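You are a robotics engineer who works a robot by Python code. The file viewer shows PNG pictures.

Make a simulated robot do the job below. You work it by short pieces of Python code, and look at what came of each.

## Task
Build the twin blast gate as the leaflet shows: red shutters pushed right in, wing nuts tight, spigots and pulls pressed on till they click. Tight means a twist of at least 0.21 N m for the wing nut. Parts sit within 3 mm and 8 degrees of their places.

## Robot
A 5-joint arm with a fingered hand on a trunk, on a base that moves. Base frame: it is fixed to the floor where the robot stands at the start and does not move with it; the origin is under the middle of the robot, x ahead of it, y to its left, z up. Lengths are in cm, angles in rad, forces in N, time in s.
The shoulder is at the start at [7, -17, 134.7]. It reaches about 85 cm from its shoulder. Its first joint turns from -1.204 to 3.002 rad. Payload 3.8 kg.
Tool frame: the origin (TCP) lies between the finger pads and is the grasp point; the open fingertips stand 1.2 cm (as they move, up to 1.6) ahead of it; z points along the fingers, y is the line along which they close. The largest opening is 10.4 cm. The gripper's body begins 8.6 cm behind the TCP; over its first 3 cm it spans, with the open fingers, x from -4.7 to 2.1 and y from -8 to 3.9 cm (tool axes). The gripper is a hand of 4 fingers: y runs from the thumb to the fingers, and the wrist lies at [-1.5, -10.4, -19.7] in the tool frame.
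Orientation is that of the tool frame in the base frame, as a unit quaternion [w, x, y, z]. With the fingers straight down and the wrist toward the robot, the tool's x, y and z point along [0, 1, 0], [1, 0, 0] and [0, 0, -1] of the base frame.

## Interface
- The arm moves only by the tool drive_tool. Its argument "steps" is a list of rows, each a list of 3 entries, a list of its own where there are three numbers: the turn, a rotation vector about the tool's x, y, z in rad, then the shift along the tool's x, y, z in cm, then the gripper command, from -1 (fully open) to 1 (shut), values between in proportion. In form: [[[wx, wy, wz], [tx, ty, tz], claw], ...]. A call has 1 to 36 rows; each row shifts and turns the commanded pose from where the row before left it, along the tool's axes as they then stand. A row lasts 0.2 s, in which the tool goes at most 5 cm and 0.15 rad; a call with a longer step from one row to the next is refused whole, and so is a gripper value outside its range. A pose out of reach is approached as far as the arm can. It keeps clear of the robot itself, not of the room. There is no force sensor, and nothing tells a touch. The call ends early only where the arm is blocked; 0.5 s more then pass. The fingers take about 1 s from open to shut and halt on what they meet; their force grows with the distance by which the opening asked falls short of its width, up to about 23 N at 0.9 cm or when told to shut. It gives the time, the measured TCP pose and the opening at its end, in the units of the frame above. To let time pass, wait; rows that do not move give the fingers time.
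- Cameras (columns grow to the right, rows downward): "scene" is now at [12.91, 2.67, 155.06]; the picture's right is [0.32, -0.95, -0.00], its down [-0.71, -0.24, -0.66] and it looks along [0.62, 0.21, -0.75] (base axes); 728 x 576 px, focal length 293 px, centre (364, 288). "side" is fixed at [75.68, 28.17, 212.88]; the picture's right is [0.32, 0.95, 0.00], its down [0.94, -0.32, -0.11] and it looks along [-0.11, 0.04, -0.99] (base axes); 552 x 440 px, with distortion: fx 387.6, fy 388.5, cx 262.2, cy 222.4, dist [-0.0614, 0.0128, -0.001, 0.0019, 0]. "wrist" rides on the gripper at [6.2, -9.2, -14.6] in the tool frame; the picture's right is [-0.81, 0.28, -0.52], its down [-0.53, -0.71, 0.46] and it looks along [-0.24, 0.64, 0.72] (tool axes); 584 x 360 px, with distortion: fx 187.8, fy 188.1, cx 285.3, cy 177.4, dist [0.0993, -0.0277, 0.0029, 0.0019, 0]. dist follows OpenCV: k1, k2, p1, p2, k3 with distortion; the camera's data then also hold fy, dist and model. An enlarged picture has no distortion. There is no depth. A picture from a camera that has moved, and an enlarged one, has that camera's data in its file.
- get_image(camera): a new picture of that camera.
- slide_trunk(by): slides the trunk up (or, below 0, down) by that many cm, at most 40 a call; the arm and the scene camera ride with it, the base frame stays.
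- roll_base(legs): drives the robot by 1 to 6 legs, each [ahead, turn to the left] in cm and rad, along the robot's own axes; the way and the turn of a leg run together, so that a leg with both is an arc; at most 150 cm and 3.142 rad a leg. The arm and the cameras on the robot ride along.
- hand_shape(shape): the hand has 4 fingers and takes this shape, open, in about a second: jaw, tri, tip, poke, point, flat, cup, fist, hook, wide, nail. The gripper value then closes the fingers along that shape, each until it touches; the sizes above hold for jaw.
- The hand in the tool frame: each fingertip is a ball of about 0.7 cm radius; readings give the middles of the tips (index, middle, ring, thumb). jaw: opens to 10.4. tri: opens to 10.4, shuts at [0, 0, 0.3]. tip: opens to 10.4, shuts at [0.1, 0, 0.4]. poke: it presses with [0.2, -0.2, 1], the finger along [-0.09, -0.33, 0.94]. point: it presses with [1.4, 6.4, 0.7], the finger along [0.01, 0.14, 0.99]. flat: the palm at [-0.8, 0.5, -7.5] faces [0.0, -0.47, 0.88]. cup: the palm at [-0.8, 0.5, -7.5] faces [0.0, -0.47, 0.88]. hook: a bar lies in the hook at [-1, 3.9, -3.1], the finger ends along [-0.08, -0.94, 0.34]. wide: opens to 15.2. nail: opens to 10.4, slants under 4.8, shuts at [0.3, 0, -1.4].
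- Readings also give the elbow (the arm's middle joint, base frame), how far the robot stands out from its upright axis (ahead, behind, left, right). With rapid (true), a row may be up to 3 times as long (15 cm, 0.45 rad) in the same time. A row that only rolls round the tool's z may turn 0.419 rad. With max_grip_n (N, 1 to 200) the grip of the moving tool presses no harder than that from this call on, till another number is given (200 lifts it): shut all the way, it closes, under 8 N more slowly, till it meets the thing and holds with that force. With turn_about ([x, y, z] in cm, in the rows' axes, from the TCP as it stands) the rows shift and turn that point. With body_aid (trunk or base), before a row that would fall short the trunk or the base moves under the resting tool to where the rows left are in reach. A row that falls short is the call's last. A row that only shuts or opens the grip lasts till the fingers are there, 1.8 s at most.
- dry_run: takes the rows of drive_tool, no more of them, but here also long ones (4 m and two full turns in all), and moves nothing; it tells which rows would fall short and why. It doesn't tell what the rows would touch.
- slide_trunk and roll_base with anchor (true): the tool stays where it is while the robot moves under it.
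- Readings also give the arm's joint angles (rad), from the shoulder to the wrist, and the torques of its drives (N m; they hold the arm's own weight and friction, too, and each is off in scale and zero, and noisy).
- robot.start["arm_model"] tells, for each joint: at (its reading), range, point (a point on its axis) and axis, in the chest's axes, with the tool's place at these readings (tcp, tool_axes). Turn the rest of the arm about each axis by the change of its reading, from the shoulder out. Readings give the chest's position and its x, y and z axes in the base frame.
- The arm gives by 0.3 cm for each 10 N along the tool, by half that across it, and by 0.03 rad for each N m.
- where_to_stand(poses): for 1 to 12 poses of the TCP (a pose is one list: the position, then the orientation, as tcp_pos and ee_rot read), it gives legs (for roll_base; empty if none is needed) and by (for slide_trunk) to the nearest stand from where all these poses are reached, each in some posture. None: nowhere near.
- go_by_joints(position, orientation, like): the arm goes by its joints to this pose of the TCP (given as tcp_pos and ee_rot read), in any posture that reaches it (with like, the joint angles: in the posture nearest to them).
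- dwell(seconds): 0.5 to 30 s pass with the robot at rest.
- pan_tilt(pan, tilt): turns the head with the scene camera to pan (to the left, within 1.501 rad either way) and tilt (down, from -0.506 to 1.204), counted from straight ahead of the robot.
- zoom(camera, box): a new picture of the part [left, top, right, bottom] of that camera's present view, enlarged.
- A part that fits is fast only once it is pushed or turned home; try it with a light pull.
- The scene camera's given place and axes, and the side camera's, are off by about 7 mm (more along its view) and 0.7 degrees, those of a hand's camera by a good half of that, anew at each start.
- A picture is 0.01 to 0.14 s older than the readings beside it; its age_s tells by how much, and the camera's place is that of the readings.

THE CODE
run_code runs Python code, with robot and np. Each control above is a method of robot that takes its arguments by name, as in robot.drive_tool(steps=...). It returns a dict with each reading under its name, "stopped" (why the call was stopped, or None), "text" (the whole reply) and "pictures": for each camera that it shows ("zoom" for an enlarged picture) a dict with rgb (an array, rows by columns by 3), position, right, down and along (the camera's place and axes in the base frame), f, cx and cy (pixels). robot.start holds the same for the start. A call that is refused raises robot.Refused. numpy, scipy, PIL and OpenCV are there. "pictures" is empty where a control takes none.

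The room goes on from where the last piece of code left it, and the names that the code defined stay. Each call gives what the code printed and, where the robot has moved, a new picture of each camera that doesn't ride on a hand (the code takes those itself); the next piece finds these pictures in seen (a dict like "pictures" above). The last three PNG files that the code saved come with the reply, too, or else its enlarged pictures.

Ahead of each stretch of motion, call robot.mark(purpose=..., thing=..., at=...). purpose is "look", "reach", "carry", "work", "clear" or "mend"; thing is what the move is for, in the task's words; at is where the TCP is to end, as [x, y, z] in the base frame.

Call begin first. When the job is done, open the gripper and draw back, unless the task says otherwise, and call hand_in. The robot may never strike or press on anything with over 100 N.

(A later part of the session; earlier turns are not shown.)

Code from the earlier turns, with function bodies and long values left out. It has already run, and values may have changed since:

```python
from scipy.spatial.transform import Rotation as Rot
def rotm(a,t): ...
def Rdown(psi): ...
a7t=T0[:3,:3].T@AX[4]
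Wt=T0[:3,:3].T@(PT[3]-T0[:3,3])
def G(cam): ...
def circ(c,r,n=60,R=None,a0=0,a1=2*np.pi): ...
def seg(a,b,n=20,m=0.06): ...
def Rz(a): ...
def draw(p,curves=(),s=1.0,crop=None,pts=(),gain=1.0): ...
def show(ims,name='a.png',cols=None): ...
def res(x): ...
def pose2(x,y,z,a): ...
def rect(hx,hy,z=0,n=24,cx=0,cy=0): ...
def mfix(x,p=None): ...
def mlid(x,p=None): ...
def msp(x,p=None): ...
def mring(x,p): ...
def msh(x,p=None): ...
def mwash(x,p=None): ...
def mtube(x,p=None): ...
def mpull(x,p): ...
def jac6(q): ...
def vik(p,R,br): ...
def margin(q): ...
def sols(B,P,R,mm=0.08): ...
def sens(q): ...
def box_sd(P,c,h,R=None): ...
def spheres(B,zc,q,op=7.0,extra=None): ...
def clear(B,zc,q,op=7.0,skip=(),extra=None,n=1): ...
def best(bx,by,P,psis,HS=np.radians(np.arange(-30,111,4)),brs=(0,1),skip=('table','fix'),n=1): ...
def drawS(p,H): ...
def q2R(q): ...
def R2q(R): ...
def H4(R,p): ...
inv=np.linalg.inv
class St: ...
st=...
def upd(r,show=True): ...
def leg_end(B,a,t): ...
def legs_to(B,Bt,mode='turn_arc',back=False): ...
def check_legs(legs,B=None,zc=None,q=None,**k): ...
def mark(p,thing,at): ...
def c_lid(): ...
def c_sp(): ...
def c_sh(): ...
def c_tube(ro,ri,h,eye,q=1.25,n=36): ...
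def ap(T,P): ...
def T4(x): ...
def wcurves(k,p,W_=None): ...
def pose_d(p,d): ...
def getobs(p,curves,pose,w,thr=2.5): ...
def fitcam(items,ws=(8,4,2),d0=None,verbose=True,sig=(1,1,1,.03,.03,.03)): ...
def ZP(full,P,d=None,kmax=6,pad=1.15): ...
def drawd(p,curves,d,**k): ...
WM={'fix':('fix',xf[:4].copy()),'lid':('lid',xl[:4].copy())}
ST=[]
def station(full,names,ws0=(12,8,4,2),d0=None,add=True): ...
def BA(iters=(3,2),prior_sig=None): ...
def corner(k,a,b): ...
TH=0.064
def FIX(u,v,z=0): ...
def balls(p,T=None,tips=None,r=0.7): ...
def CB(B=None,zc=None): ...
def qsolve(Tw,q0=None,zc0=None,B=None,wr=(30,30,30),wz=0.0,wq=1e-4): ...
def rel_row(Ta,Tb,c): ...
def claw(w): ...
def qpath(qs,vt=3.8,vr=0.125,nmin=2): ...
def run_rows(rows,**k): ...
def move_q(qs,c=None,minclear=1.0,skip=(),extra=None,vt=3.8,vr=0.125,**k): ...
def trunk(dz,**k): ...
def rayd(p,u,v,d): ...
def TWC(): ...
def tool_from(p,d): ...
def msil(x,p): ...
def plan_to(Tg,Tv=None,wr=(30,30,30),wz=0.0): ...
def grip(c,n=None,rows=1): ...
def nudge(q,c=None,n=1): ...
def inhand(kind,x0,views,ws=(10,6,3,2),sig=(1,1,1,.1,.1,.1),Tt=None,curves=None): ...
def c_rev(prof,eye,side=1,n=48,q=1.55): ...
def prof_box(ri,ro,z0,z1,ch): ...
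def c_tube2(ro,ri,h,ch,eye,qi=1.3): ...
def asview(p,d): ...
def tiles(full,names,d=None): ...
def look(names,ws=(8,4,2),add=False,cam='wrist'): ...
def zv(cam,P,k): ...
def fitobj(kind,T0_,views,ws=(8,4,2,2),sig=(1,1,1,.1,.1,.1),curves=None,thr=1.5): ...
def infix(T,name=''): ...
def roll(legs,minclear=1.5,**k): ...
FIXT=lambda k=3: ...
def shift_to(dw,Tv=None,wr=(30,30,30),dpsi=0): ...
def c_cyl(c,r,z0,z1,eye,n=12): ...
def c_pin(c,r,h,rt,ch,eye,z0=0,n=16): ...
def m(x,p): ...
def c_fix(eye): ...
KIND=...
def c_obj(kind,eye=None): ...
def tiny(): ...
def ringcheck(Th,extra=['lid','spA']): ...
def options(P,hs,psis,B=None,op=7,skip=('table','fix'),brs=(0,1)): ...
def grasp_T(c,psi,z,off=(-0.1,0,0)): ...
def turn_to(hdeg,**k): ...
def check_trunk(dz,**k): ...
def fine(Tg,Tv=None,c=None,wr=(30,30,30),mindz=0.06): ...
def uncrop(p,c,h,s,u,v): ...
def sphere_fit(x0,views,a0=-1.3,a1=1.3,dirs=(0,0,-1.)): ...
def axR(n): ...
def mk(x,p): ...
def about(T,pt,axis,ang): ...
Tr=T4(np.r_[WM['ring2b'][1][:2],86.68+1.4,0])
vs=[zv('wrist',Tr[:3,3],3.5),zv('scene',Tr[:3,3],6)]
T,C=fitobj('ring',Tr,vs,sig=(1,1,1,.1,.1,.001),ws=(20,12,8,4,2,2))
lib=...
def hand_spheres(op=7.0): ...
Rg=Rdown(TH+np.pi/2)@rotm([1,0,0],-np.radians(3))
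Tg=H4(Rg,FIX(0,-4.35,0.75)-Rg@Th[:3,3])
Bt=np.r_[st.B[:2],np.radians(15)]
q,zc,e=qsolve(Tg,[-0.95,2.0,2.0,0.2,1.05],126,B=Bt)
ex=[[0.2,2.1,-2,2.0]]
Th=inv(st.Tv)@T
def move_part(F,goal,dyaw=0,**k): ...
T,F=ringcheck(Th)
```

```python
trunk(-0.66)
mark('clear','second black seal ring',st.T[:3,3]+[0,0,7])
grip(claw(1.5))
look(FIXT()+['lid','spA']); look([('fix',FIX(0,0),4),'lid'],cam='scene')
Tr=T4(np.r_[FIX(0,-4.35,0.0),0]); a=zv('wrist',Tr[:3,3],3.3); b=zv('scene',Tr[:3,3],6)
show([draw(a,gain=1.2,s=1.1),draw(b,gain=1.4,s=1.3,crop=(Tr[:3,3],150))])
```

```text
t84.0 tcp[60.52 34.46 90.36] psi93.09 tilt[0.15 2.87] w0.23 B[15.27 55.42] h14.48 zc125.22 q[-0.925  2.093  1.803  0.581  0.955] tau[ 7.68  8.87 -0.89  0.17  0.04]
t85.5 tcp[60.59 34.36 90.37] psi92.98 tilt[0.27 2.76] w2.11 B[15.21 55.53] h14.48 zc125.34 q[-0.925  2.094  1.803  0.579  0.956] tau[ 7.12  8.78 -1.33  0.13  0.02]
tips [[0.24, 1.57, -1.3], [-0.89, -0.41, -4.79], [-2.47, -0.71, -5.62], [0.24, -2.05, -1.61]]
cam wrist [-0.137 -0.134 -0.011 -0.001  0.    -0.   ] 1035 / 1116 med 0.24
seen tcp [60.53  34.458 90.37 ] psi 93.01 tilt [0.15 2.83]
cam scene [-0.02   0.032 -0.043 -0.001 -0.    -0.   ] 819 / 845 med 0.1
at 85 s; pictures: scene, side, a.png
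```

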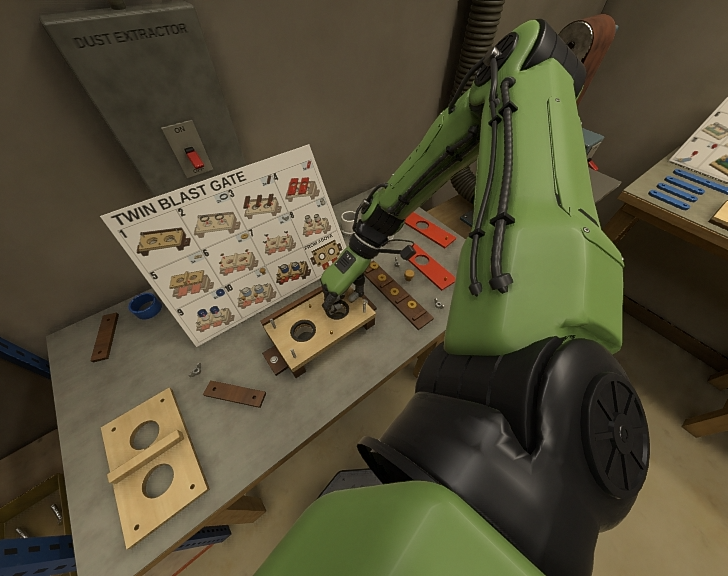

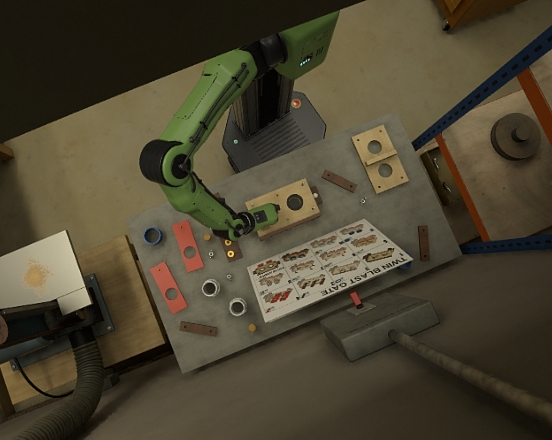

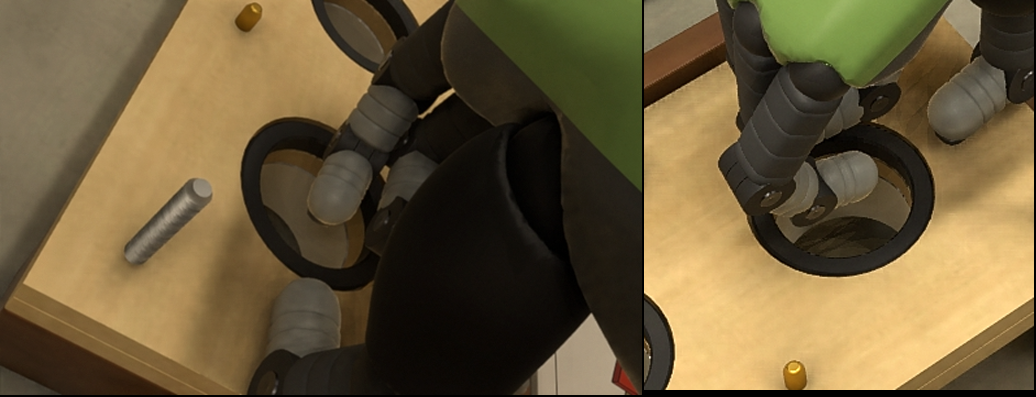

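```python
for k in ('ring1','ring2','ring2b'): pass
def part_grasp(k,off,psi_rel,z,tilt=3.0,xo=0.3,yo=0):
    """nail pinch at the point off (part frame); closing line at psi_rel to the part's x"""
    T=T4(WM[k][1]); P=ap(T,[off[0],off[1],0])
    return about(grasp_T(P,WM[k][1][3]+psi_rel,z,(xo,yo,0)),[0,0,-0.8],[1,0,0],-np.radians(tilt))
def optionsT(Tg,hs,B=None,op=4,skip=('table','fix'),n=2):
    B0=st.B if B is None else B
    for h in hs:
        Bt=np.r_[B0[:2],np.radians(h)]
        for zc,q,br in sols(Bt,Tg[:3,3],Tg[:3,:3]): print(h,br,round(zc,1),q.round(2),np.round(sens(q),2),clear(Bt,zc,q,op,skip=skip,n=n))
optionsT(part_grasp('spA',(-1.2,0),np.pi/2,85.37),range(30,70,4))
for o in (1.2,3): print('spB',o); optionsT(part_grasp('spB',(-o,0),np.pi/2,85.37),range(60,110,6))
```

```text
38 1 109.4 [-0.64  2.37  2.13  0.6   1.05] [0.17 4.13 0.34] [(4.6, 'stud1'), (4.7, 'stud0')]
42 1 117.4 [-0.86  2.25  2.08  0.46  0.9 ] [0.08 1.8  0.11] [(4.6, 'stud1'), (4.7, 'stud0')]
46 1 121.9 [-0.98  2.14  2.04  0.41  0.82] [0.06 1.23 0.06] [(4.6, 'stud1'), (4.7, 'stud0')]
50 1 125.2 [-1.06  2.04  1.99  0.38  0.75] [0.05 0.94 0.04] [(4.6, 'stud1'), (4.7, 'stud0')]
spB 1.2
60 1 106.3 [-0.77  2.23  1.34  0.41  2.06] [0.09 1.93 0.47] [(-2.2, 'leaf'), (2.1, 'col2')]
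66 1 113.7 [-0.84  2.03  1.34  0.32  1.94] [0.07 1.39 0.26] [(-2.2, 'leaf'), (2.1, 'col2')]
72 1 119.1 [-0.87  1.85  1.29  0.29  1.83] [0.06 1.19 0.18] [(-2.1, 'leaf'), (2.1, 'col2')]
78 1 123.5 [-0.88  1.67  1.22  0.29  1.74] [0.06 1.12 0.15] [(-2.0, 'leaf'), (2.1, 'col2')]
90 0 130.6 [-0.85  1.36  0.99  0.39  1.58] [0.06 1.15 0.17] [(-1.6, 'leaf'), (2.1, 'col2')]
96 0 133.4 [-0.82  1.22  0.82  0.48  1.52] [0.06 1.23 0.2 ] [(-1.3, 'leaf'), (2.1, 'col2')]
102 0 135.3 [-0.77  1.1   0.62  0.6   1.48] [0.06 1.37 0.26] [(-0.9, 'leaf'), (2.1, 'col2')]
108 0 135.8 [-0.72  1.01  0.37  0.75  1.46] [0.06 1.58 0.31] [(-0.7, 'leaf'), (2.1, 'col2')]
spB 3
60 1 107.6 [-0.77  2.23  1.42  0.34  2.07] [0.08 1.72 0.41] [(-0.9, 'leaf'), (3.7, 'col2')]
66 1 114.8 [-0.84  2.03  1.41  0.25  1.94] [0.07 1.27 0.23] [(-0.9, 'leaf'), (3.7, 'col2')]
72 1 120.0 [-0.87  1.85  1.37  0.22  1.83] [0.06 1.1  0.15] [(-0.8, 'leaf'), (3.7, 'col2')]
90 0 131.8 [-0.85  1.34  1.06  0.32  1.57] [0.06 1.07 0.14] [(-0.4, 'leaf'), (3.7, 'col2')]
96 0 134.9 [-0.81  1.2   0.89  0.41  1.5 ] [0.06 1.15 0.18] [(-0.1, 'leaf'), (3.7, 'col2')]
102 0 137.2 [-0.76  1.08  0.68  0.53  1.45] [0.06 1.26 0.23] [(-0.1, 'leaf'), (3.7, 'col2')]
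108 0 138.2 [-0.7   0.98  0.43  0.68  1.42] [0.06 1.42 0.28] [(-0.1, 'leaf'), (3.7, 'col2')]
at 85 s; pictures: none, as the robot has not moved
```

```python
def lean(Tg,deg,pt=(0.3,0,-1.4)): return about(Tg,pt,[0,1,0],-np.radians(deg))
for l in (12,18,25):
    Tg=lean(part_grasp('spB',(-1.0,0),np.pi/2,85.37),l); print('lean',l,Tg[:3,0]); optionsT(Tg,range(52,100,8))
Tg=part_grasp('spA',(-1.2,0),np.pi/2,85.37); mark('reach','first brown spacer',Tg[:3,3])
trunk(5.8); turn_to(46,op=2)
q,zc,e=qsolve(Tg,[-0.98,2.14,2.04,0.41,0.82],122); print(q,zc,e)
move_q(q,claw(4.0)); dz=Tg[2,3]+2.0-st.T[2,3]; print(check_trunk(dz,op=4)); trunk(dz); print(st.tips[[0,3]])
look(['spA','lid']); look(['lid','spB'],cam='scene')
c=ap(st.Tv,[0.3,-0.3,-0.5]); show([draw(zv('wrist',c,2.5),gain=1.5,s=1.1),draw(zv('scene',c,5),gain=1.5,s=0.8)])
```

```text
lean 12 [-0.932  0.296 -0.208]
60 1 111.6 [-0.86  2.26  1.48  0.07  1.96] [0.07 1.11 0.35] [(0.7, 'leaf'), (2.0, 'col2')]
68 1 118.4 [-0.9   2.    1.45 -0.    1.8 ] [0.06 0.92 0.17] [(0.6, 'leaf'), (2.0, 'col2')]
76 1 123.9 [-0.9   1.74  1.38 -0.02  1.65] [0.06 0.9  0.07] [(0.6, 'leaf'), (2.0, 'col2')]
84 0 129.2 [-0.87  1.49  1.26  0.02  1.51] [0.06 1.   0.02] [(0.7, 'leaf'), (1.9, 'col2')]
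92 0 134.3 [-0.81  1.25  1.06  0.11  1.37] [0.06 1.16 0.04] [(0.8, 'leaf'), (2.0, 'col2')]
lean 18 [-0.905  0.294 -0.309]
60 1 113.3 [-0.9   2.28  1.53 -0.09  1.92] [0.06 0.84 0.38] [(1.9, 'leaf'), (2.1, 'col2')]
68 1 119.1 [-0.93  2.02  1.52 -0.16  1.76] [0.06 0.74 0.18] [(1.9, 'leaf'), (2.1, 'col2')]
76 1 124.2 [-0.91  1.74  1.45 -0.17  1.6 ] [0.06 0.81 0.04] [(1.9, 'leaf'), (2.1, 'col2')]
84 0 129.6 [-0.86  1.47  1.33 -0.13  1.42] [0.07 1.   0.04] [(1.9, 'leaf'), (2.1, 'col2')]
92 0 135.5 [-0.76  1.21  1.11 -0.03  1.24] [0.08 1.33 0.03] [(1.9, 'leaf'), (2.1, 'col2')]
lean 25 [-0.86   0.286 -0.422]
60 1 114.9 [-0.96  2.32  1.59 -0.28  1.89] [0.06 0.57 0.5 ] [(2.1, 'col2'), (3.3, 'leaf')]
68 1 119.5 [-0.95  2.05  1.58 -0.33  1.73] [0.06 0.54 0.24] [(2.1, 'col2'), (3.3, 'leaf')]
76 1 124.0 [-0.91  1.75  1.53 -0.34  1.53] [0.07 0.69 0.03] [(2.1, 'col2'), (3.3, 'leaf')]
84 0 129.7 [-0.82  1.43  1.4  -0.3   1.3 ] [0.09 1.12 0.14] [(2.1, 'col2'), (3.3, 'leaf')]
92 0 138.0 [-0.62  1.08  1.08 -0.15  1.  ] [0.15 2.18 0.11] [(2.1, 'col2'), (3.3, 'leaf')]
t86.8 tcp[60.6  34.27 95.98] psi92.98 tilt[0.15 2.87] w1.8 B[15.19 55.33] h14.48 zc131.07 q[-0.925  2.093  1.801  0.581  0.955] tau[ 8.49  9.69 -0.48  0.41  0.11]
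base clear 2.5 stud1 [15.19  55.33   0.803]
t88.8 tcp[64.89 61.22 95.96] psi124.69 tilt[0.27 2.97] w1.8 B[15.18 55.31] h46.17 zc131.07 q[-0.925  2.093  1.803  0.579  0.955] tau[ 8.03  8.69 -0.66  0.35  0.07]
[-0.976  2.145  2.037  0.406  0.82 ] 121.79431446600103 (np.float64(0.0), array([ 0.,  0., -0.]))
rows 4 clear 5.3 legL
t90.2 tcp[56.66 61.57 94.75] psi134.56 tilt[0.1  2.77] w4.43 B[15.3  55.49] h46.14 zc131.13 q[-0.977  2.149  2.039  0.398  0.827] tau[7.78 6.85 0.63 0.31 0.12]
(2.335469892493661, 'table')
t91.6 tcp[56.64 61.71 87.42] psi134.82 tilt[-0.18  3.15] w4.43 B[15.28 55.46] h46.14 zc123.83 q[-0.974  2.145  2.037  0.408  0.819] tau[7.62 6.78 0.77 0.27 0.09]
[[ 0.09  2.95 -1.41]
 [ 0.12 -2.93 -1.49]]
cam wrist [ 0.315  0.067 -0.009  0.003 -0.01   0.001] 167 / 211 med 0.32
seen tcp [56.695 61.767 87.43 ] psi 135.16 tilt [0.26 3.04]
cam scene [-0.018 -0.015  0.052 -0.001 -0.     0.   ] 506 / 507 med 0.1
at 92 s; pictures: scene, side, a.png
```

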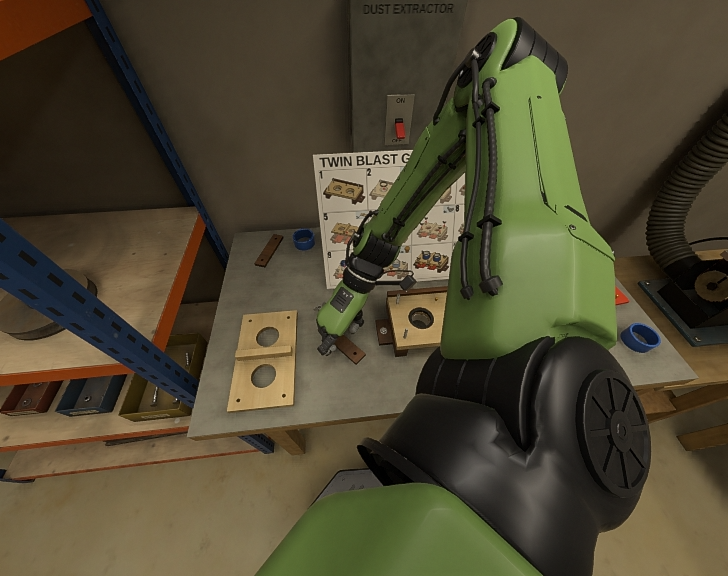

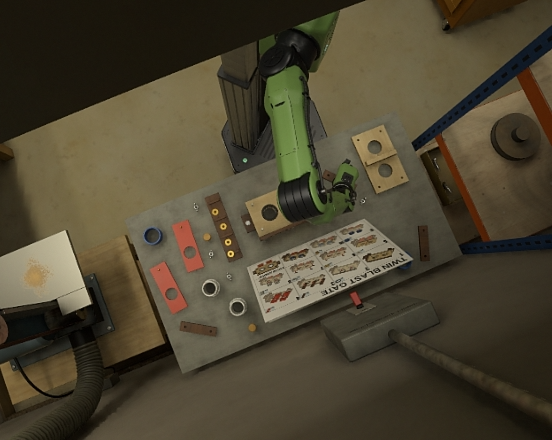

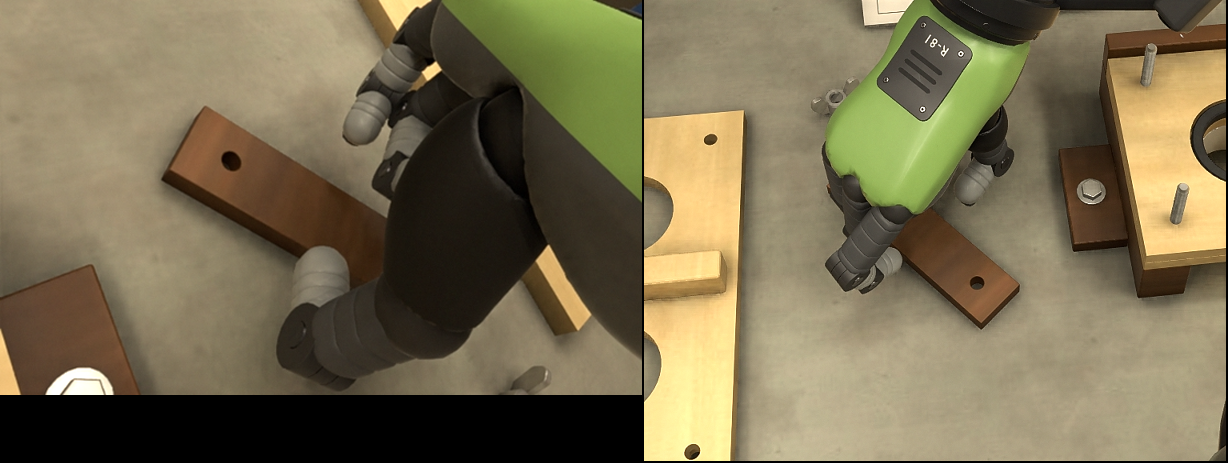

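```python
Tg=part_grasp('spA',(-1.2,0),np.pi/2,85.45,tilt=0.5,xo=0.2); print(Tg[:3,3])
def plan_safe(Tg,Tv=None):
    q,dz=plan_to(Tg,st.Tv if Tv is None else Tv); Tv=st.Tv if Tv is None else Tv
    print('after the arm step z would be',round(Tg[2,3]-dz,2)); return q,dz
fine(Tg); look(['spA',('fix',FIX(-3,9),3),'lid']); print(st.tips[[0,3]]); t0=st.tau.copy(); tiny()
```

```text
[56.443 61.457 85.45 ]
dq [-0.023  0.019  0.026 -0.075  0.001] trunk -1.09 err (np.float64(0.0), array([0., 0., 0.]))
t92.4 tcp[56.43 61.43 86.55] psi134.31 tilt[-0.28  0.38] w4.43 B[15.3  55.48] h46.14 zc123.9 q[-0.997  2.168  2.063  0.33   0.824] tau[7.24 6.11 0.51 0.32 0.04]
t93.2 tcp[56.39 61.58 85.31] psi134.41 tilt[-0.45  0.19] w4.43 B[15.23 55.41] h46.14 zc122.5 q[-0.995  2.169  2.065  0.33   0.826] tau[7.69 5.74 0.1  0.34 0.02]
cam wrist [-0.019 -0.205 -0.035 -0.001  0.002  0.   ] 218 / 239 med 0.24
seen tcp [56.385 61.456 85.431] psi 134.24 tilt [-0.47  0.35]
[[ 0.09  2.95 -1.41]
 [ 0.12 -2.93 -1.49]]
at 93 s; pictures: scene, side, t.png
```

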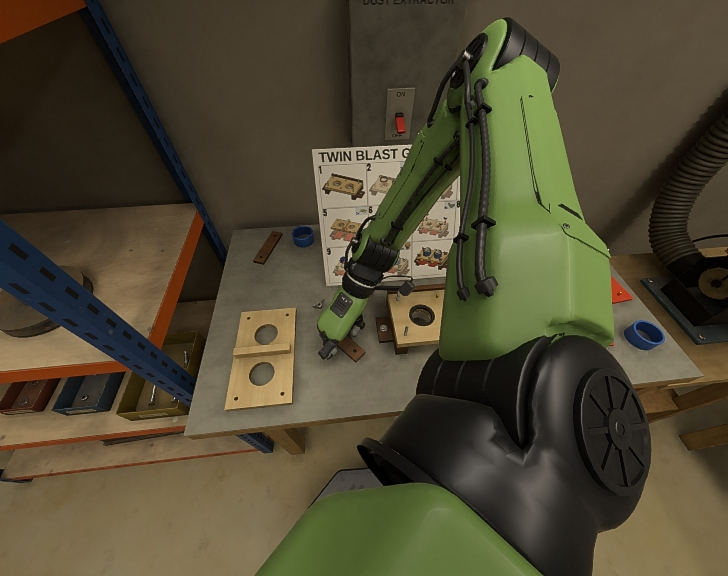

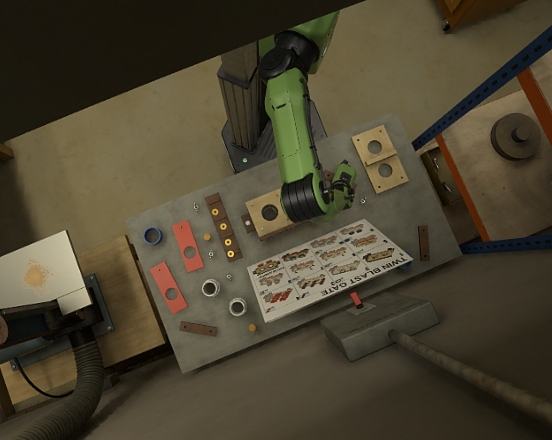

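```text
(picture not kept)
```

```python
grip(1,6,rows=4); assert 2.3<st.w<3.2
Pm=FIX(0,0,0.8); mark('carry','first brown spacer',FIX(-1.2,0,-0.5))
trunk(1.5); print(st.tips[[0,3]]); look([('fix',FIX(-3,9),3),'lid']); look(['lid','spB',('fix',FIX(0,5),5)],cam='scene')
Tr=T4(WM['spA'][1]+[0,0,1.45,0]); vs=[zv('wrist',ap(Tr,[-2.5,0,0]),3),zv('scene',Tr[:3,3],5)]
T,C=fitobj('sp',Tr,vs,sig=(1,1,1,.1,.1,.1),ws=(14,8,4,2,2)); Th=inv(st.Tv)@T; print(T[:3,3],Th.round(3),np.degrees(T[:2,2]))
show([draw(vs[0],C[0],gain=1.6,s=1.2),draw(vs[1],C[1],gain=1.6,s=1.3,crop=(T[:3,3],170))])
```

```text
t95.5 tcp[56.39 61.58 85.33] psi134.41 tilt[-0.39  0.34] w2.37 B[15.24 55.42] h46.14 zc122.51 q[-0.995  2.168  2.065  0.33   0.826] tau[7.78 7.03 0.28 0.32 0.04]
tips [[0.19, 1.9, -1.39], [-0.84, -0.42, -5.71], [-2.48, -0.59, -6.4], [0.26, -2.1, -1.5]]
t96.4 tcp[56.39 61.49 86.92] psi134.41 tilt[-0.39  0.34] w2.37 B[15.26 55.4 ] h46.14 zc124.05 q[-0.995  2.168  2.065  0.328  0.826] tau[8.41 7.5  0.5  0.36 0.11]
[[ 0.19  1.9  -1.39]
 [ 0.26 -2.1  -1.5 ]]
cam wrist [-0.033 -0.077  0.095  0.    -0.001 -0.   ] 194 / 221 med 0.22
seen tcp [56.315 61.448 86.929] psi 134.25 tilt [-0.44  0.36]
cam scene [-0.06   0.025 -0.09   0.     0.001 -0.   ] 768 / 783 med 0.1
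[-0.058 -0.008 -0.001 -0.019  0.007  0.003] wrist:73/144 med0.18 scene:75/144 med0.21
[57.122 62.11  88.242] [[-1.     0.012 -0.015 -1.05 ]
 [ 0.011  1.     0.025 -0.081]
 [ 0.015  0.025 -1.    -1.305]
 [ 0.     0.     0.     1.   ]] [-0.46   1.063]
at 96 s; pictures: scene, side, a.png
```

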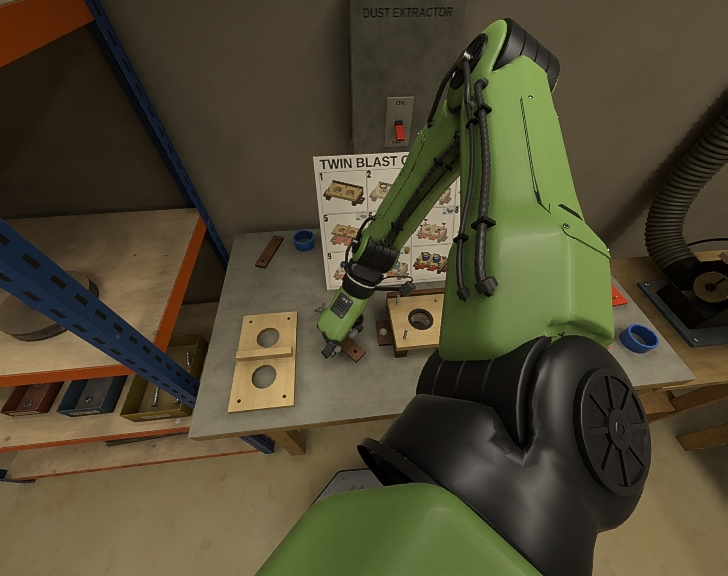

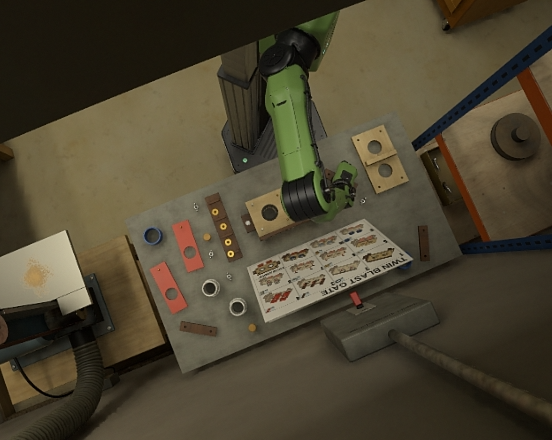

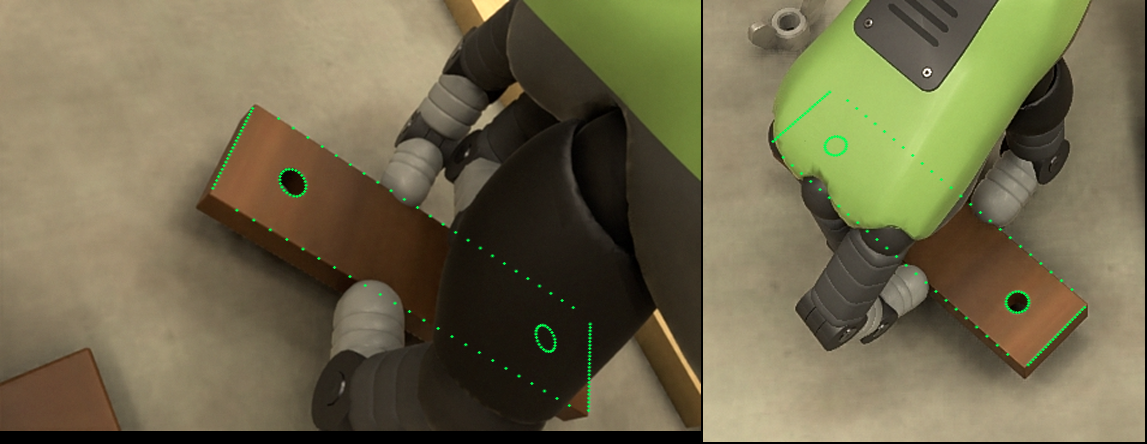

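```python
lib=r'''
def c_box(hx,hy,h,eye,cx=0,dens=5):
    c=np.array([[cx-hx,-hy,0],[cx+hx,-hy,0],[cx+hx,hy,0],[cx-hx,hy,0.]]); nr=np.array([[0,-1,0],[1,0,0],[0,1,0],[-1,0,0]]); C=[]
    for i in range(4):
        a,b=c[i],c[(i+1)%4]; n=int(np.linalg.norm(b-a)*dens)+6; C.append(seg(a,b,n,0.03))
        e=eye-(a+b)/2
        if e@nr[i]>0.15*np.linalg.norm(e): C.append(seg(a-[0,0,h],b-[0,0,h],n,0.03))
    return C
KIND['sp']=lambda e:c_box(5.89,1.475,0.8,e)+[circ([t*4.2,0,0],0.36,32) for t in (1,-1)]
def part_spheres(Th,hx,hy,h,cx=0):
    xs=np.linspace(cx-hx+0.5,cx+hx-0.5,int(hx)+2); ys=np.linspace(-hy+0.5,hy-0.5,int(hy)+2)
    P=np.array([[x,y,-h/2] for x in xs for y in ys]); return np.c_[ap(Th,P),np.full(len(P),max(h/2,0.6))]
def GATE(x,y,z,yaw=0): return T4(WM['fix'][1])@T4([x,y,z,yaw])
def partcheck(kind,Th,zw,zs,wt=None,extra=('lid',),ws=(10,6,3,2,2),side=False,sig=(1,1,1,.1,.1,.1),crop=190,kw=3,ks=5,sc=None):
    look((wt or FIXT())+list(extra)); look((sc or [('fix',FIX(0,0),4)])+list(extra),cam='scene')
    Tr=st.Tv@Th; vs=[zv('wrist',ap(Tr,z),kw) for z in zw]+[zv('scene',ap(Tr,zs),ks)]
    if side: vs.append(zv('side',Tr[:3,3],6))
    T,C=fitobj(kind,Tr,vs,sig=sig,ws=ws); F=infix(T); Tn=inv(st.Tv)@T; print('in tool',Tn[:3,3],'moved',np.linalg.norm(Tn[:3,3]-Th[:3,3]).round(3),np.degrees(Rot.from_matrix(Th[:3,:3].T@Tn[:3,:3]).as_rotvec()).round(2))
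    show([draw(v,c,gain=1.3,s=1.05) if v['cam']=='wrist' else draw(v,c,gain=1.4,s=380/2/crop,crop=(ap(Tr,zs),crop)) for v,c in zip(vs,C)],cols=3); return Tn,F
'''
open('lib15.py','w').write(lib); exec(lib)
T,C=fitobj('sp',T,vs,sig=(1,1,1,.1,.1,.1),ws=(4,2,2)); Th=inv(st.Tv)@T; print(Th.round(3))
ex=part_spheres(Th,5.9,1.5,0.8)
Tg=GATE(0,0,0.8)@inv(Th); Bt=np.r_[st.B[:2],np.radians(21)]
q,zc,e=qsolve(Tg,[-0.95,2.0,2.0,0.2,1.05],126,B=Bt); print(q,zc,e,clear(Bt,zc,q,3,skip=('fix',),n=3))
trunk(zc+5.3-st.zc); assert st.w>2
move_q(q,extra=ex); turn_to(21,op=3,extra=ex)
Th,F=partcheck('sp',Th,[[-2.5,0,0]],[0,0,0],side=True)
```

```text
[-0.003  0.002 -0.004  0.001 -0.    -0.   ] wrist:137/296 med0.19 scene:175/316 med0.34
[[-1.     0.012 -0.014 -1.048]
 [ 0.011  1.     0.024 -0.079]
 [ 0.015  0.024 -1.    -1.301]
 [ 0.     0.     0.     1.   ]]
[-0.963  2.018  1.971  0.309  0.954] 128.34824073994008 (np.float64(0.0), array([-0., -0., -0.])) [(3.5, 'rail'), (4.1, 'stud2'), (4.2, 'stud0')]
t98.1 tcp[56.51 61.41 96.43] psi134.20 tilt[-0.32  0.49] w2.37 B[15.29 55.4 ] h46.14 zc133.81 q[-0.997  2.166  2.063  0.33   0.824] tau[8.29 7.31 0.44 0.41 0.13]
rows 4 clear 5.2 legL
t99.5 tcp[61.13 60.72 95.81] psi118.36 tilt[-0.59  1.39] w2.37 B[15.25 55.43] h46.14 zc133.81 q[-0.963  2.023  1.969  0.311  0.956] tau[6.88 9.01 0.34 0.23 0.  ]
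base clear 2.0 stud1 [15.25  55.43   0.367]
t101.3 tcp[59.04 40.62 95.74] psi92.99 tilt[-0.72  1.36] w2.33 B[15.27 55.44] h20.79 zc133.81 q[-0.963  2.019  1.969  0.314  0.955] tau[ 7.1   9.32 -0.1   0.3   0.06]
cam wrist [-0.127 -0.169 -0.068  0.    -0.001 -0.   ] 723 / 783 med 0.2
seen tcp [58.922 40.714 95.833] psi 92.97 tilt [-0.8   1.43]
cam scene [-0.038 -0.003 -0.04  -0.001  0.     0.   ] 805 / 856 med 0.09
[ 0.006 -0.011  0.003  0.003  0.001 -0.001] wrist:148/296 med0.17 scene:165/316 med0.28 side:100/232 med0.58
 in gate frame [-0.042 -0.087  6.245] yaw -0.16 tilt [ 0.09 -0.26]
in tool [-1.054 -0.09  -1.303] moved 0.013 [ 0.19  0.06 -0.06]
at 101 s; pictures: scene, side, a.png
```

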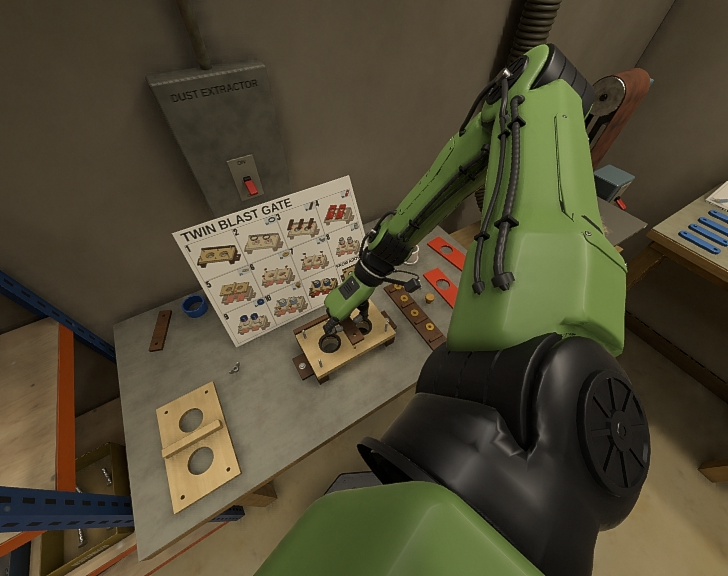

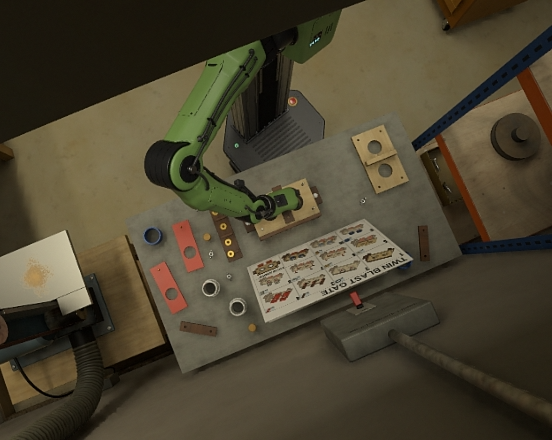

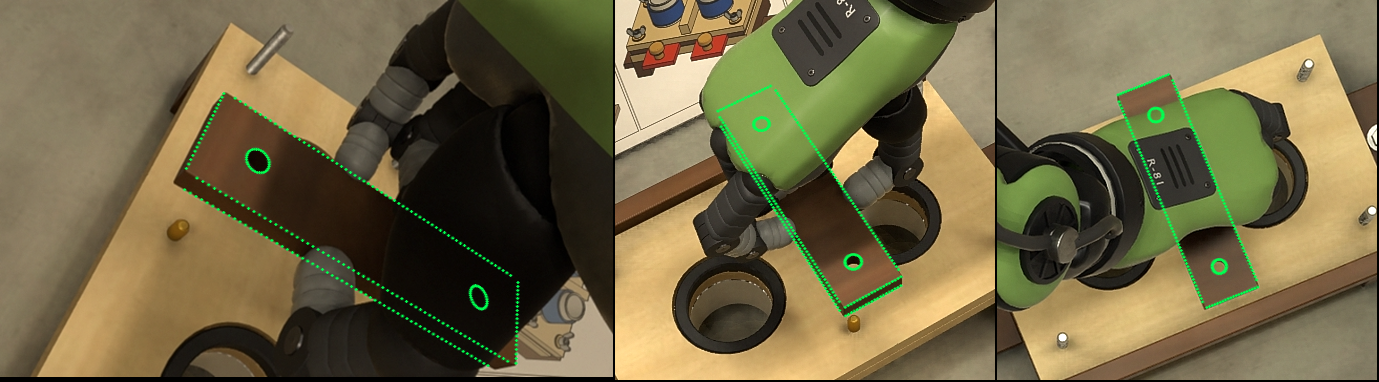

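```python
move_part(F,[-0.02,0,2.2],dyaw=np.radians(0.16))
Th,F=partcheck('sp',Th,[[-2.5,0,0]],[0,0,0],side=True,ws=(4,2,2))
```

```text
dq [0.002 0.003 0.001 0.001 0.001] trunk -4.13 err (np.float64(0.0), array([-0., -0., -0.]))
t101.9 tcp[58.87 40.75 96.02] psi93.10 tilt[-0.72  1.36] w2.33 B[15.24 55.4 ] h20.84 zc133.81 q[-0.96   2.023  1.972  0.311  0.958] tau[7.54 8.87 0.31 0.25 0.02]
t103.0 tcp[58.88 40.8  91.9 ] psi93.22 tilt[-0.84  1.35] w2.33 B[15.25 55.41] h20.83 zc129.69 q[-0.96   2.023  1.972  0.311  0.958] tau[6.74 7.6  0.22 0.23 0.04]
cam wrist [-0.082 -0.05   0.005 -0.001  0.    -0.001] 649 / 704 med 0.21
seen tcp [58.941 40.84  91.876] psi 93.05 tilt [-0.84  1.37]
cam scene [-0.033  0.009 -0.012 -0.001 -0.    -0.   ] 788 / 817 med 0.09
[-0.003  0.001  0.02  -0.002 -0.005 -0.001] wrist:145/296 med0.22 scene:156/316 med0.30 side:129/232 med0.30
 in gate frame [-0.02   0.041  2.31 ] yaw -0.13 tilt [-0.25 -0.1 ]
in tool [-1.051 -0.088 -1.324] moved 0.021 [-0.1  -0.3  -0.05]
at 103 s; pictures: scene, side, a.png
```

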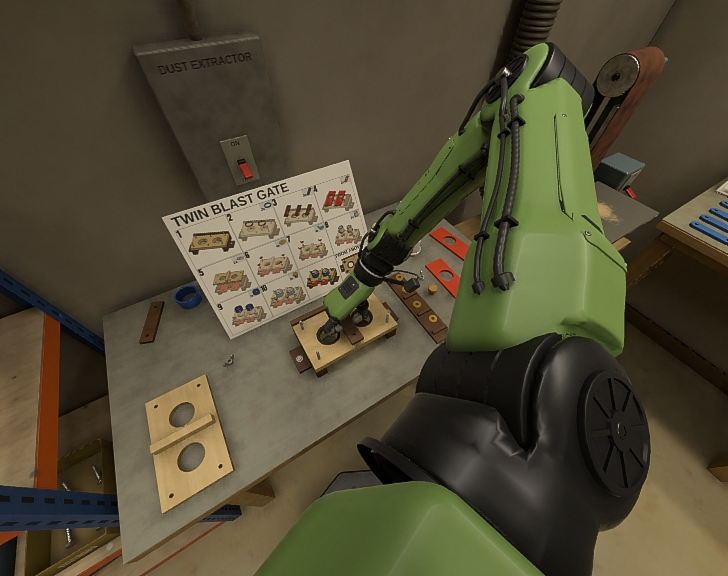

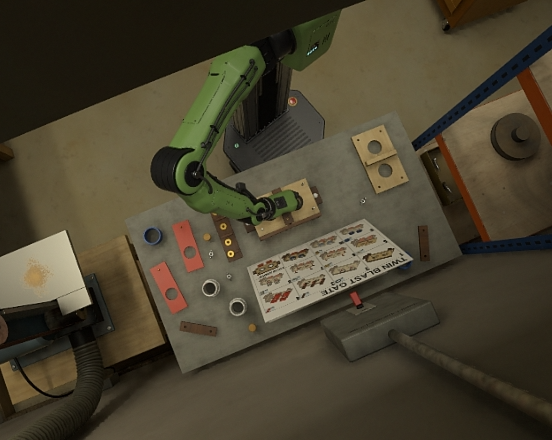

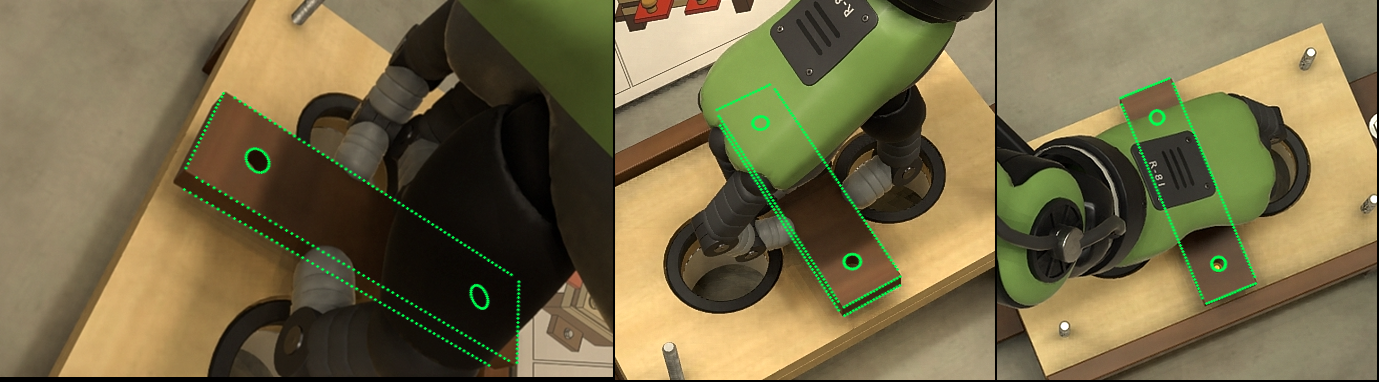

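```python
trunk(0.88-F[2,3])
Th,F=partcheck('sp',Th,[[-2.5,0,0]],[0,0,0],side=True,ws=(6,3,2))
if F[2,3]<1.0 and abs(F[0,2])<0.03:
    mark('clear','first brown spacer',st.T[:3,3]+[0,0,7]); grip(claw(4.0))
```

```text
t103.9 tcp[58.99 40.84 90.31] psi93.22 tilt[-0.84  1.47] w2.35 B[15.32 55.43] h20.82 zc128.17 q[-0.96   2.025  1.972  0.311  0.958] tau[6.69 7.63 0.54 0.33 0.05]
cam wrist [-0.062 -0.011  0.035  0.001 -0.001  0.001] 625 / 658 med 0.23
seen tcp [58.95  40.841 90.423] psi 93.04 tilt [-0.82  1.42]
cam scene [ 0.005  0.007  0.001 -0.001 -0.    -0.   ] 774 / 839 med 0.11
[-0.002  0.001  0.033 -0.006  0.004  0.   ] wrist:133/296 med0.25 scene:161/316 med0.30 side:111/232 med0.63
 in gate frame [-0.011  0.041  0.89 ] yaw -0.11 tilt [-0.01  0.18]
in tool [-1.05  -0.087 -1.357] moved 0.033 [-0.33  0.22  0.02]
t105.3 tcp[58.98 40.87 90.31] psi93.22 tilt[-0.84  1.35] w4.43 B[15.34 55.45] h20.84 zc128.18 q[-0.96   2.025  1.974  0.309  0.958] tau[7.26 8.97 0.07 0.18 0.01]
tips [[0.08, 2.87, -1.41], [-0.84, -0.43, -4.78], [-2.5, -0.74, -5.49], [0.04, -2.97, -1.48]]
at 105 s; pictures: scene, side, a.png
```

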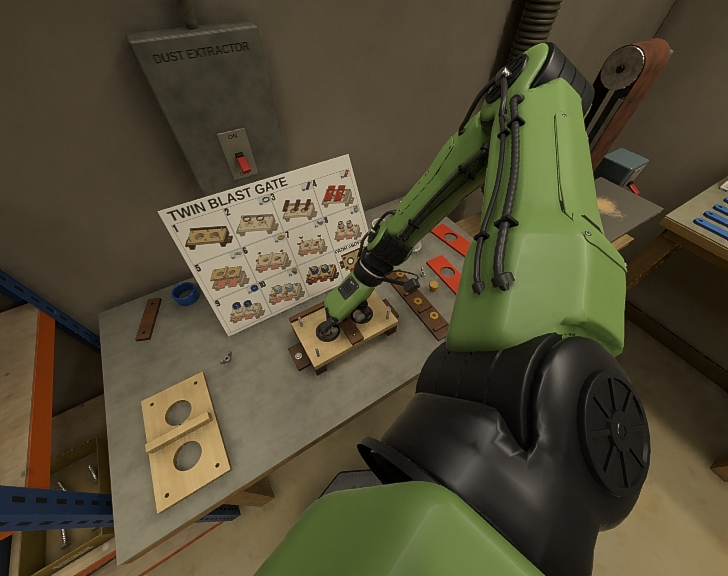

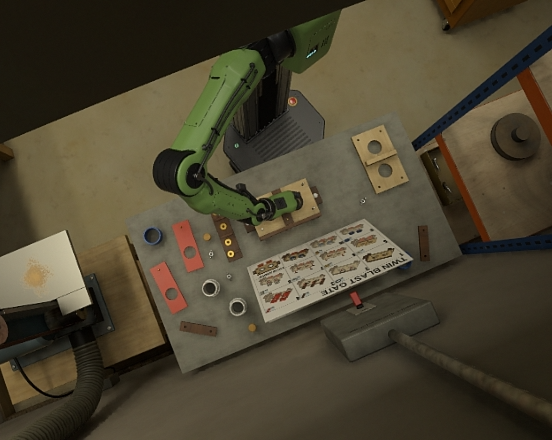

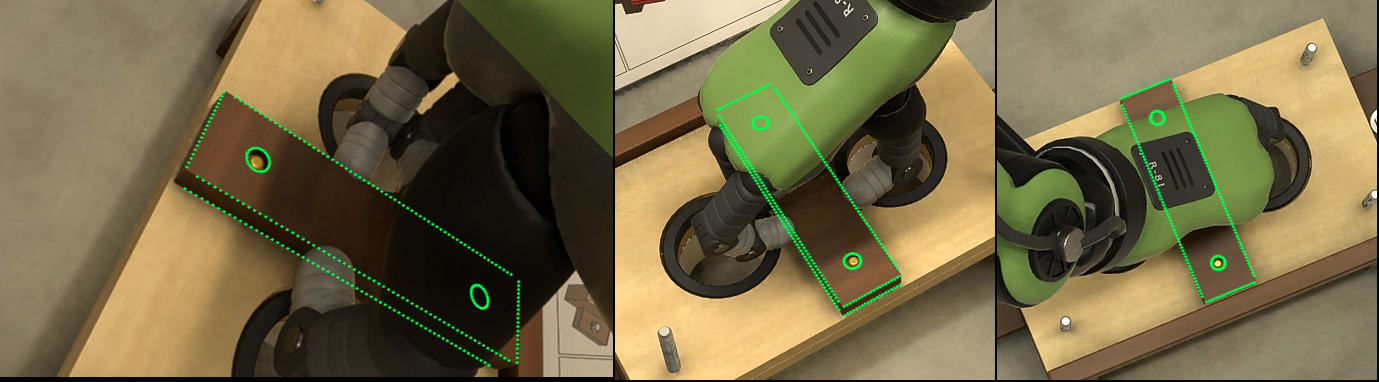

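```python
del WM['spA']; ST_old=ST; ST=[]
WM['spM']=('sp',np.r_[FIX(0,0,0.8),WM['fix'][1][3]])
Tg=lean(part_grasp('spB',(-0.8,0),np.pi/2,85.52,tilt=0.5,xo=0.2),20,(0.2,0,-1.45)); mark('reach','second brown spacer',Tg[:3,3])
Bt=np.r_[st.B[:2],np.radians(75)]
q,zc,e=qsolve(Tg,[-0.91,1.75,1.47,-0.2,1.58],124,B=Bt); print(q,zc,e,clear(Bt,zc,q,4,skip=('table',),n=3))
trunk(5.6); turn_to(75,op=4)
q,zc,e=qsolve(Tg,q,zc); move_q(q)
dz=Tg[2,3]+2.2-st.T[2,3]; c=check_trunk(dz,op=4); print(c); assert c[0]>1.2; trunk(dz)
look(['spB'],ws=(12,6,3,2)); look(['lid'],cam='scene')
c=ap(st.Tv,[0.3,-0.3,-0.5]); show([draw(zv('wrist',c,2.5),wcurves('spB',st.wr),gain=1.5,s=1.1),draw(zv('side',c+[0,0,5],4),gain=1.5,s=0.9),draw(zv('scene',c+[0,-3,7],3.5),gain=1.5,s=0.7)])
```

```text
[-0.982  1.847  1.463 -0.202  1.673] 124.18424620600466 (np.float64(0.0), array([ 0., -0.,  0.])) [(2.0, 'col2'), (2.9, 'leaf'), (5.1, 'legL')]
t106.6 tcp[58.98 40.82 96.02] psi92.87 tilt[-0.72  1.36] w4.33 B[15.32 55.41] h20.83 zc133.86 q[-0.96   2.023  1.972  0.312  0.958] tau[7.41 8.85 0.51 0.37 0.14]
base clear 2.7 stud1 [15.32  55.41   1.309]
t109.6 tcp[52.72 82.27 96.02] psi147.24 tilt[-0.81  1.25] w4.33 B[15.34 55.43] h74.97 zc133.87 q[-0.962  2.025  1.972  0.309  0.96 ] tau[7.12 9.1  0.39 0.32 0.04]
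rows 13 clear 5.1 legL
t112.8 tcp[85.49 81.89 95.4 ] psi73.08 tilt[-19.31   0.72] w4.33 B[15.33 55.45] h74.93 zc133.87 q[-0.977  1.848  1.463 -0.197  1.676] tau[ 6.48 11.84 -2.1  -0.4   0.03]
(2.285361647350341, 'col2')
t114.2 tcp[85.58 81.88 87.91] psi73.06 tilt[-19.32   0.61] w4.33 B[15.27 55.47] h74.93 zc126.29 q[-0.981  1.85   1.459 -0.194  1.679] tau[ 6.79 10.73 -1.97 -0.42  0.02]
cam wrist [-0.368 -0.049  0.15   0.001  0.01   0.003] 233 / 244 med 0.11
seen tcp [85.588 81.975 87.858] psi 72.92 tilt [-19.5    1.04]
cam scene [ 0.021 -0.029  0.064  0.     0.    -0.   ] 366 / 366 med 0.05
at 114 s; pictures: scene, side, a.png
```

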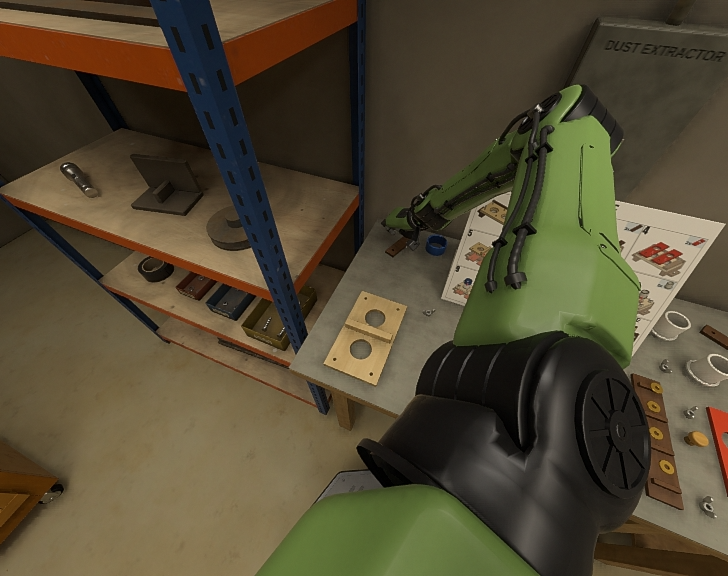

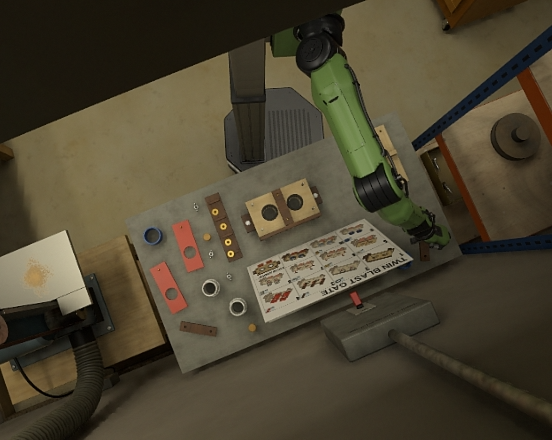

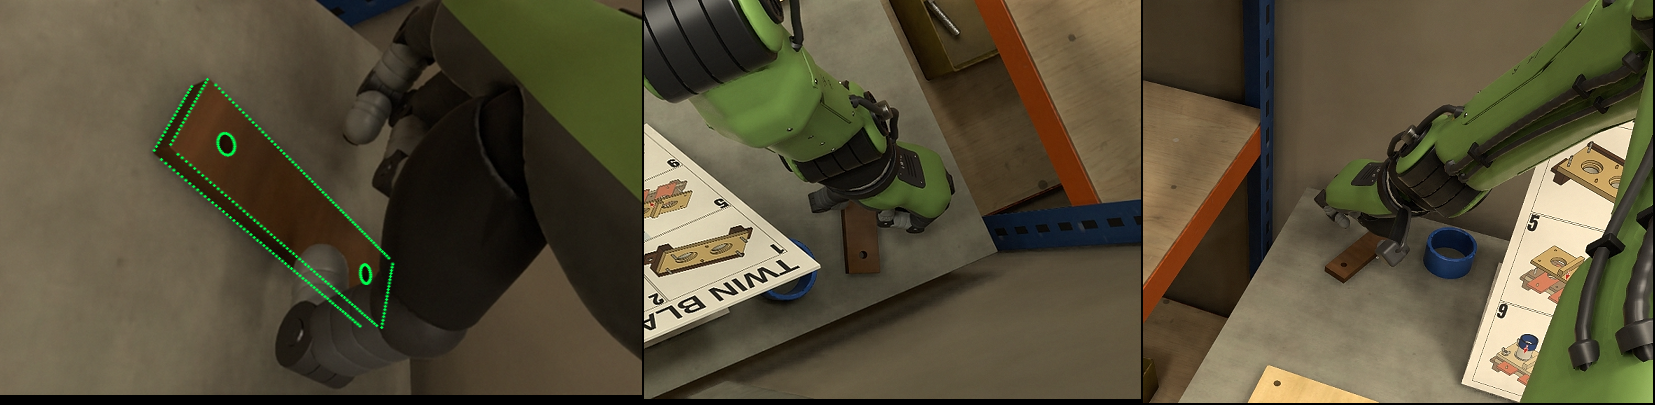

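```python
print(Tg[:3,3], st.T[:3,3], st.Tv[:3,3]); t0=st.tau.copy()
trunk(Tg[2,3]-st.Tv[2,3]); look(['spB']); print(st.tips[[0,3]],st.tau-t0, 'goal z',Tg[2,3])
grip(1,6,rows=4); assert 2.2<st.w<3.2
mark('carry','second brown spacer',FIX(-0.8,8.7,-0.5))
trunk(1.5); print(st.tips[[0,3]])
st.wr=G('wrist'); st.Tv=tool_from(st.wr,np.zeros(6)); look(['lid'],cam='scene')
Tr=T4(WM['spB'][1]+[0,0,1.45,0]); vs=[zv('wrist',ap(Tr,[-2.5,0,0]),3)]
T,C=fitobj('sp',Tr,vs,sig=(1,1,1,.1,.1,.1),ws=(20,14,8,4,2,2)); Th=inv(st.Tv)@T; print(T[:3,3],Th.round(3),np.degrees(T[:2,2]))
show([draw(vs[0],C[0],gain=1.6,s=1.2)])
```

```text
[85.632 81.752 85.676] [85.58 81.88 87.91] [85.588 81.975 87.858]
t115.2 tcp[85.64 81.84 85.88] psi73.17 tilt[-19.33   0.59] w4.33 B[15.23 55.44] h74.93 zc124.14 q[-0.979  1.848  1.461 -0.195  1.676] tau[ 6.9  10.7  -1.99 -0.43  0.05]
cam wrist [-0.17  -0.191  0.046 -0.     0.005  0.001] 200 / 214 med 0.16
seen tcp [85.532 81.976 85.752] psi 72.85 tilt [-19.55   0.97]
[[ 0.08  2.87 -1.41]
 [ 0.04 -2.97 -1.48]] [ 0.11 -0.03 -0.02 -0.01  0.03] goal z 85.67587425579411
t117.1 tcp[85.66 81.83 85.89] psi73.17 tilt[-19.33   0.59] w2.27 B[15.23 55.41] h74.92 zc124.14 q[-0.979  1.848  1.461 -0.195  1.676] tau[ 5.55 12.14 -2.   -0.08  0.18]
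tips [[0.24, 1.48, -1.27], [-0.75, -0.23, -5.14], [-2.44, -0.74, -5.89], [0.18, -2.48, -1.36]]
t118.0 tcp[85.53 81.73 87.09] psi72.94 tilt[-19.21   0.62] w2.27 B[15.27 55.46] h74.93 zc125.52 q[-0.979  1.848  1.463 -0.195  1.676] tau[ 6.43 12.32 -2.6  -0.3   0.12]
[[ 0.24  1.48 -1.27]
 [ 0.18 -2.48 -1.36]]
cam scene [-0.002 -0.002 -0.067  0.     0.    -0.   ] 365 / 366 med 0.04
[ 1.602  2.374 -3.388  0.631  0.016  0.017] wrist:165/316 med0.16
[87.967 83.515 84.855] [[-0.938 -0.185 -0.293 -0.823]
 [ 0.02   0.814 -0.58   2.276]
 [ 0.346 -0.55  -0.76   2.768]
 [ 0.     0.     0.     1.   ]] [ -8.754 -32.643]
at 118 s; pictures: scene, side, a.png
```

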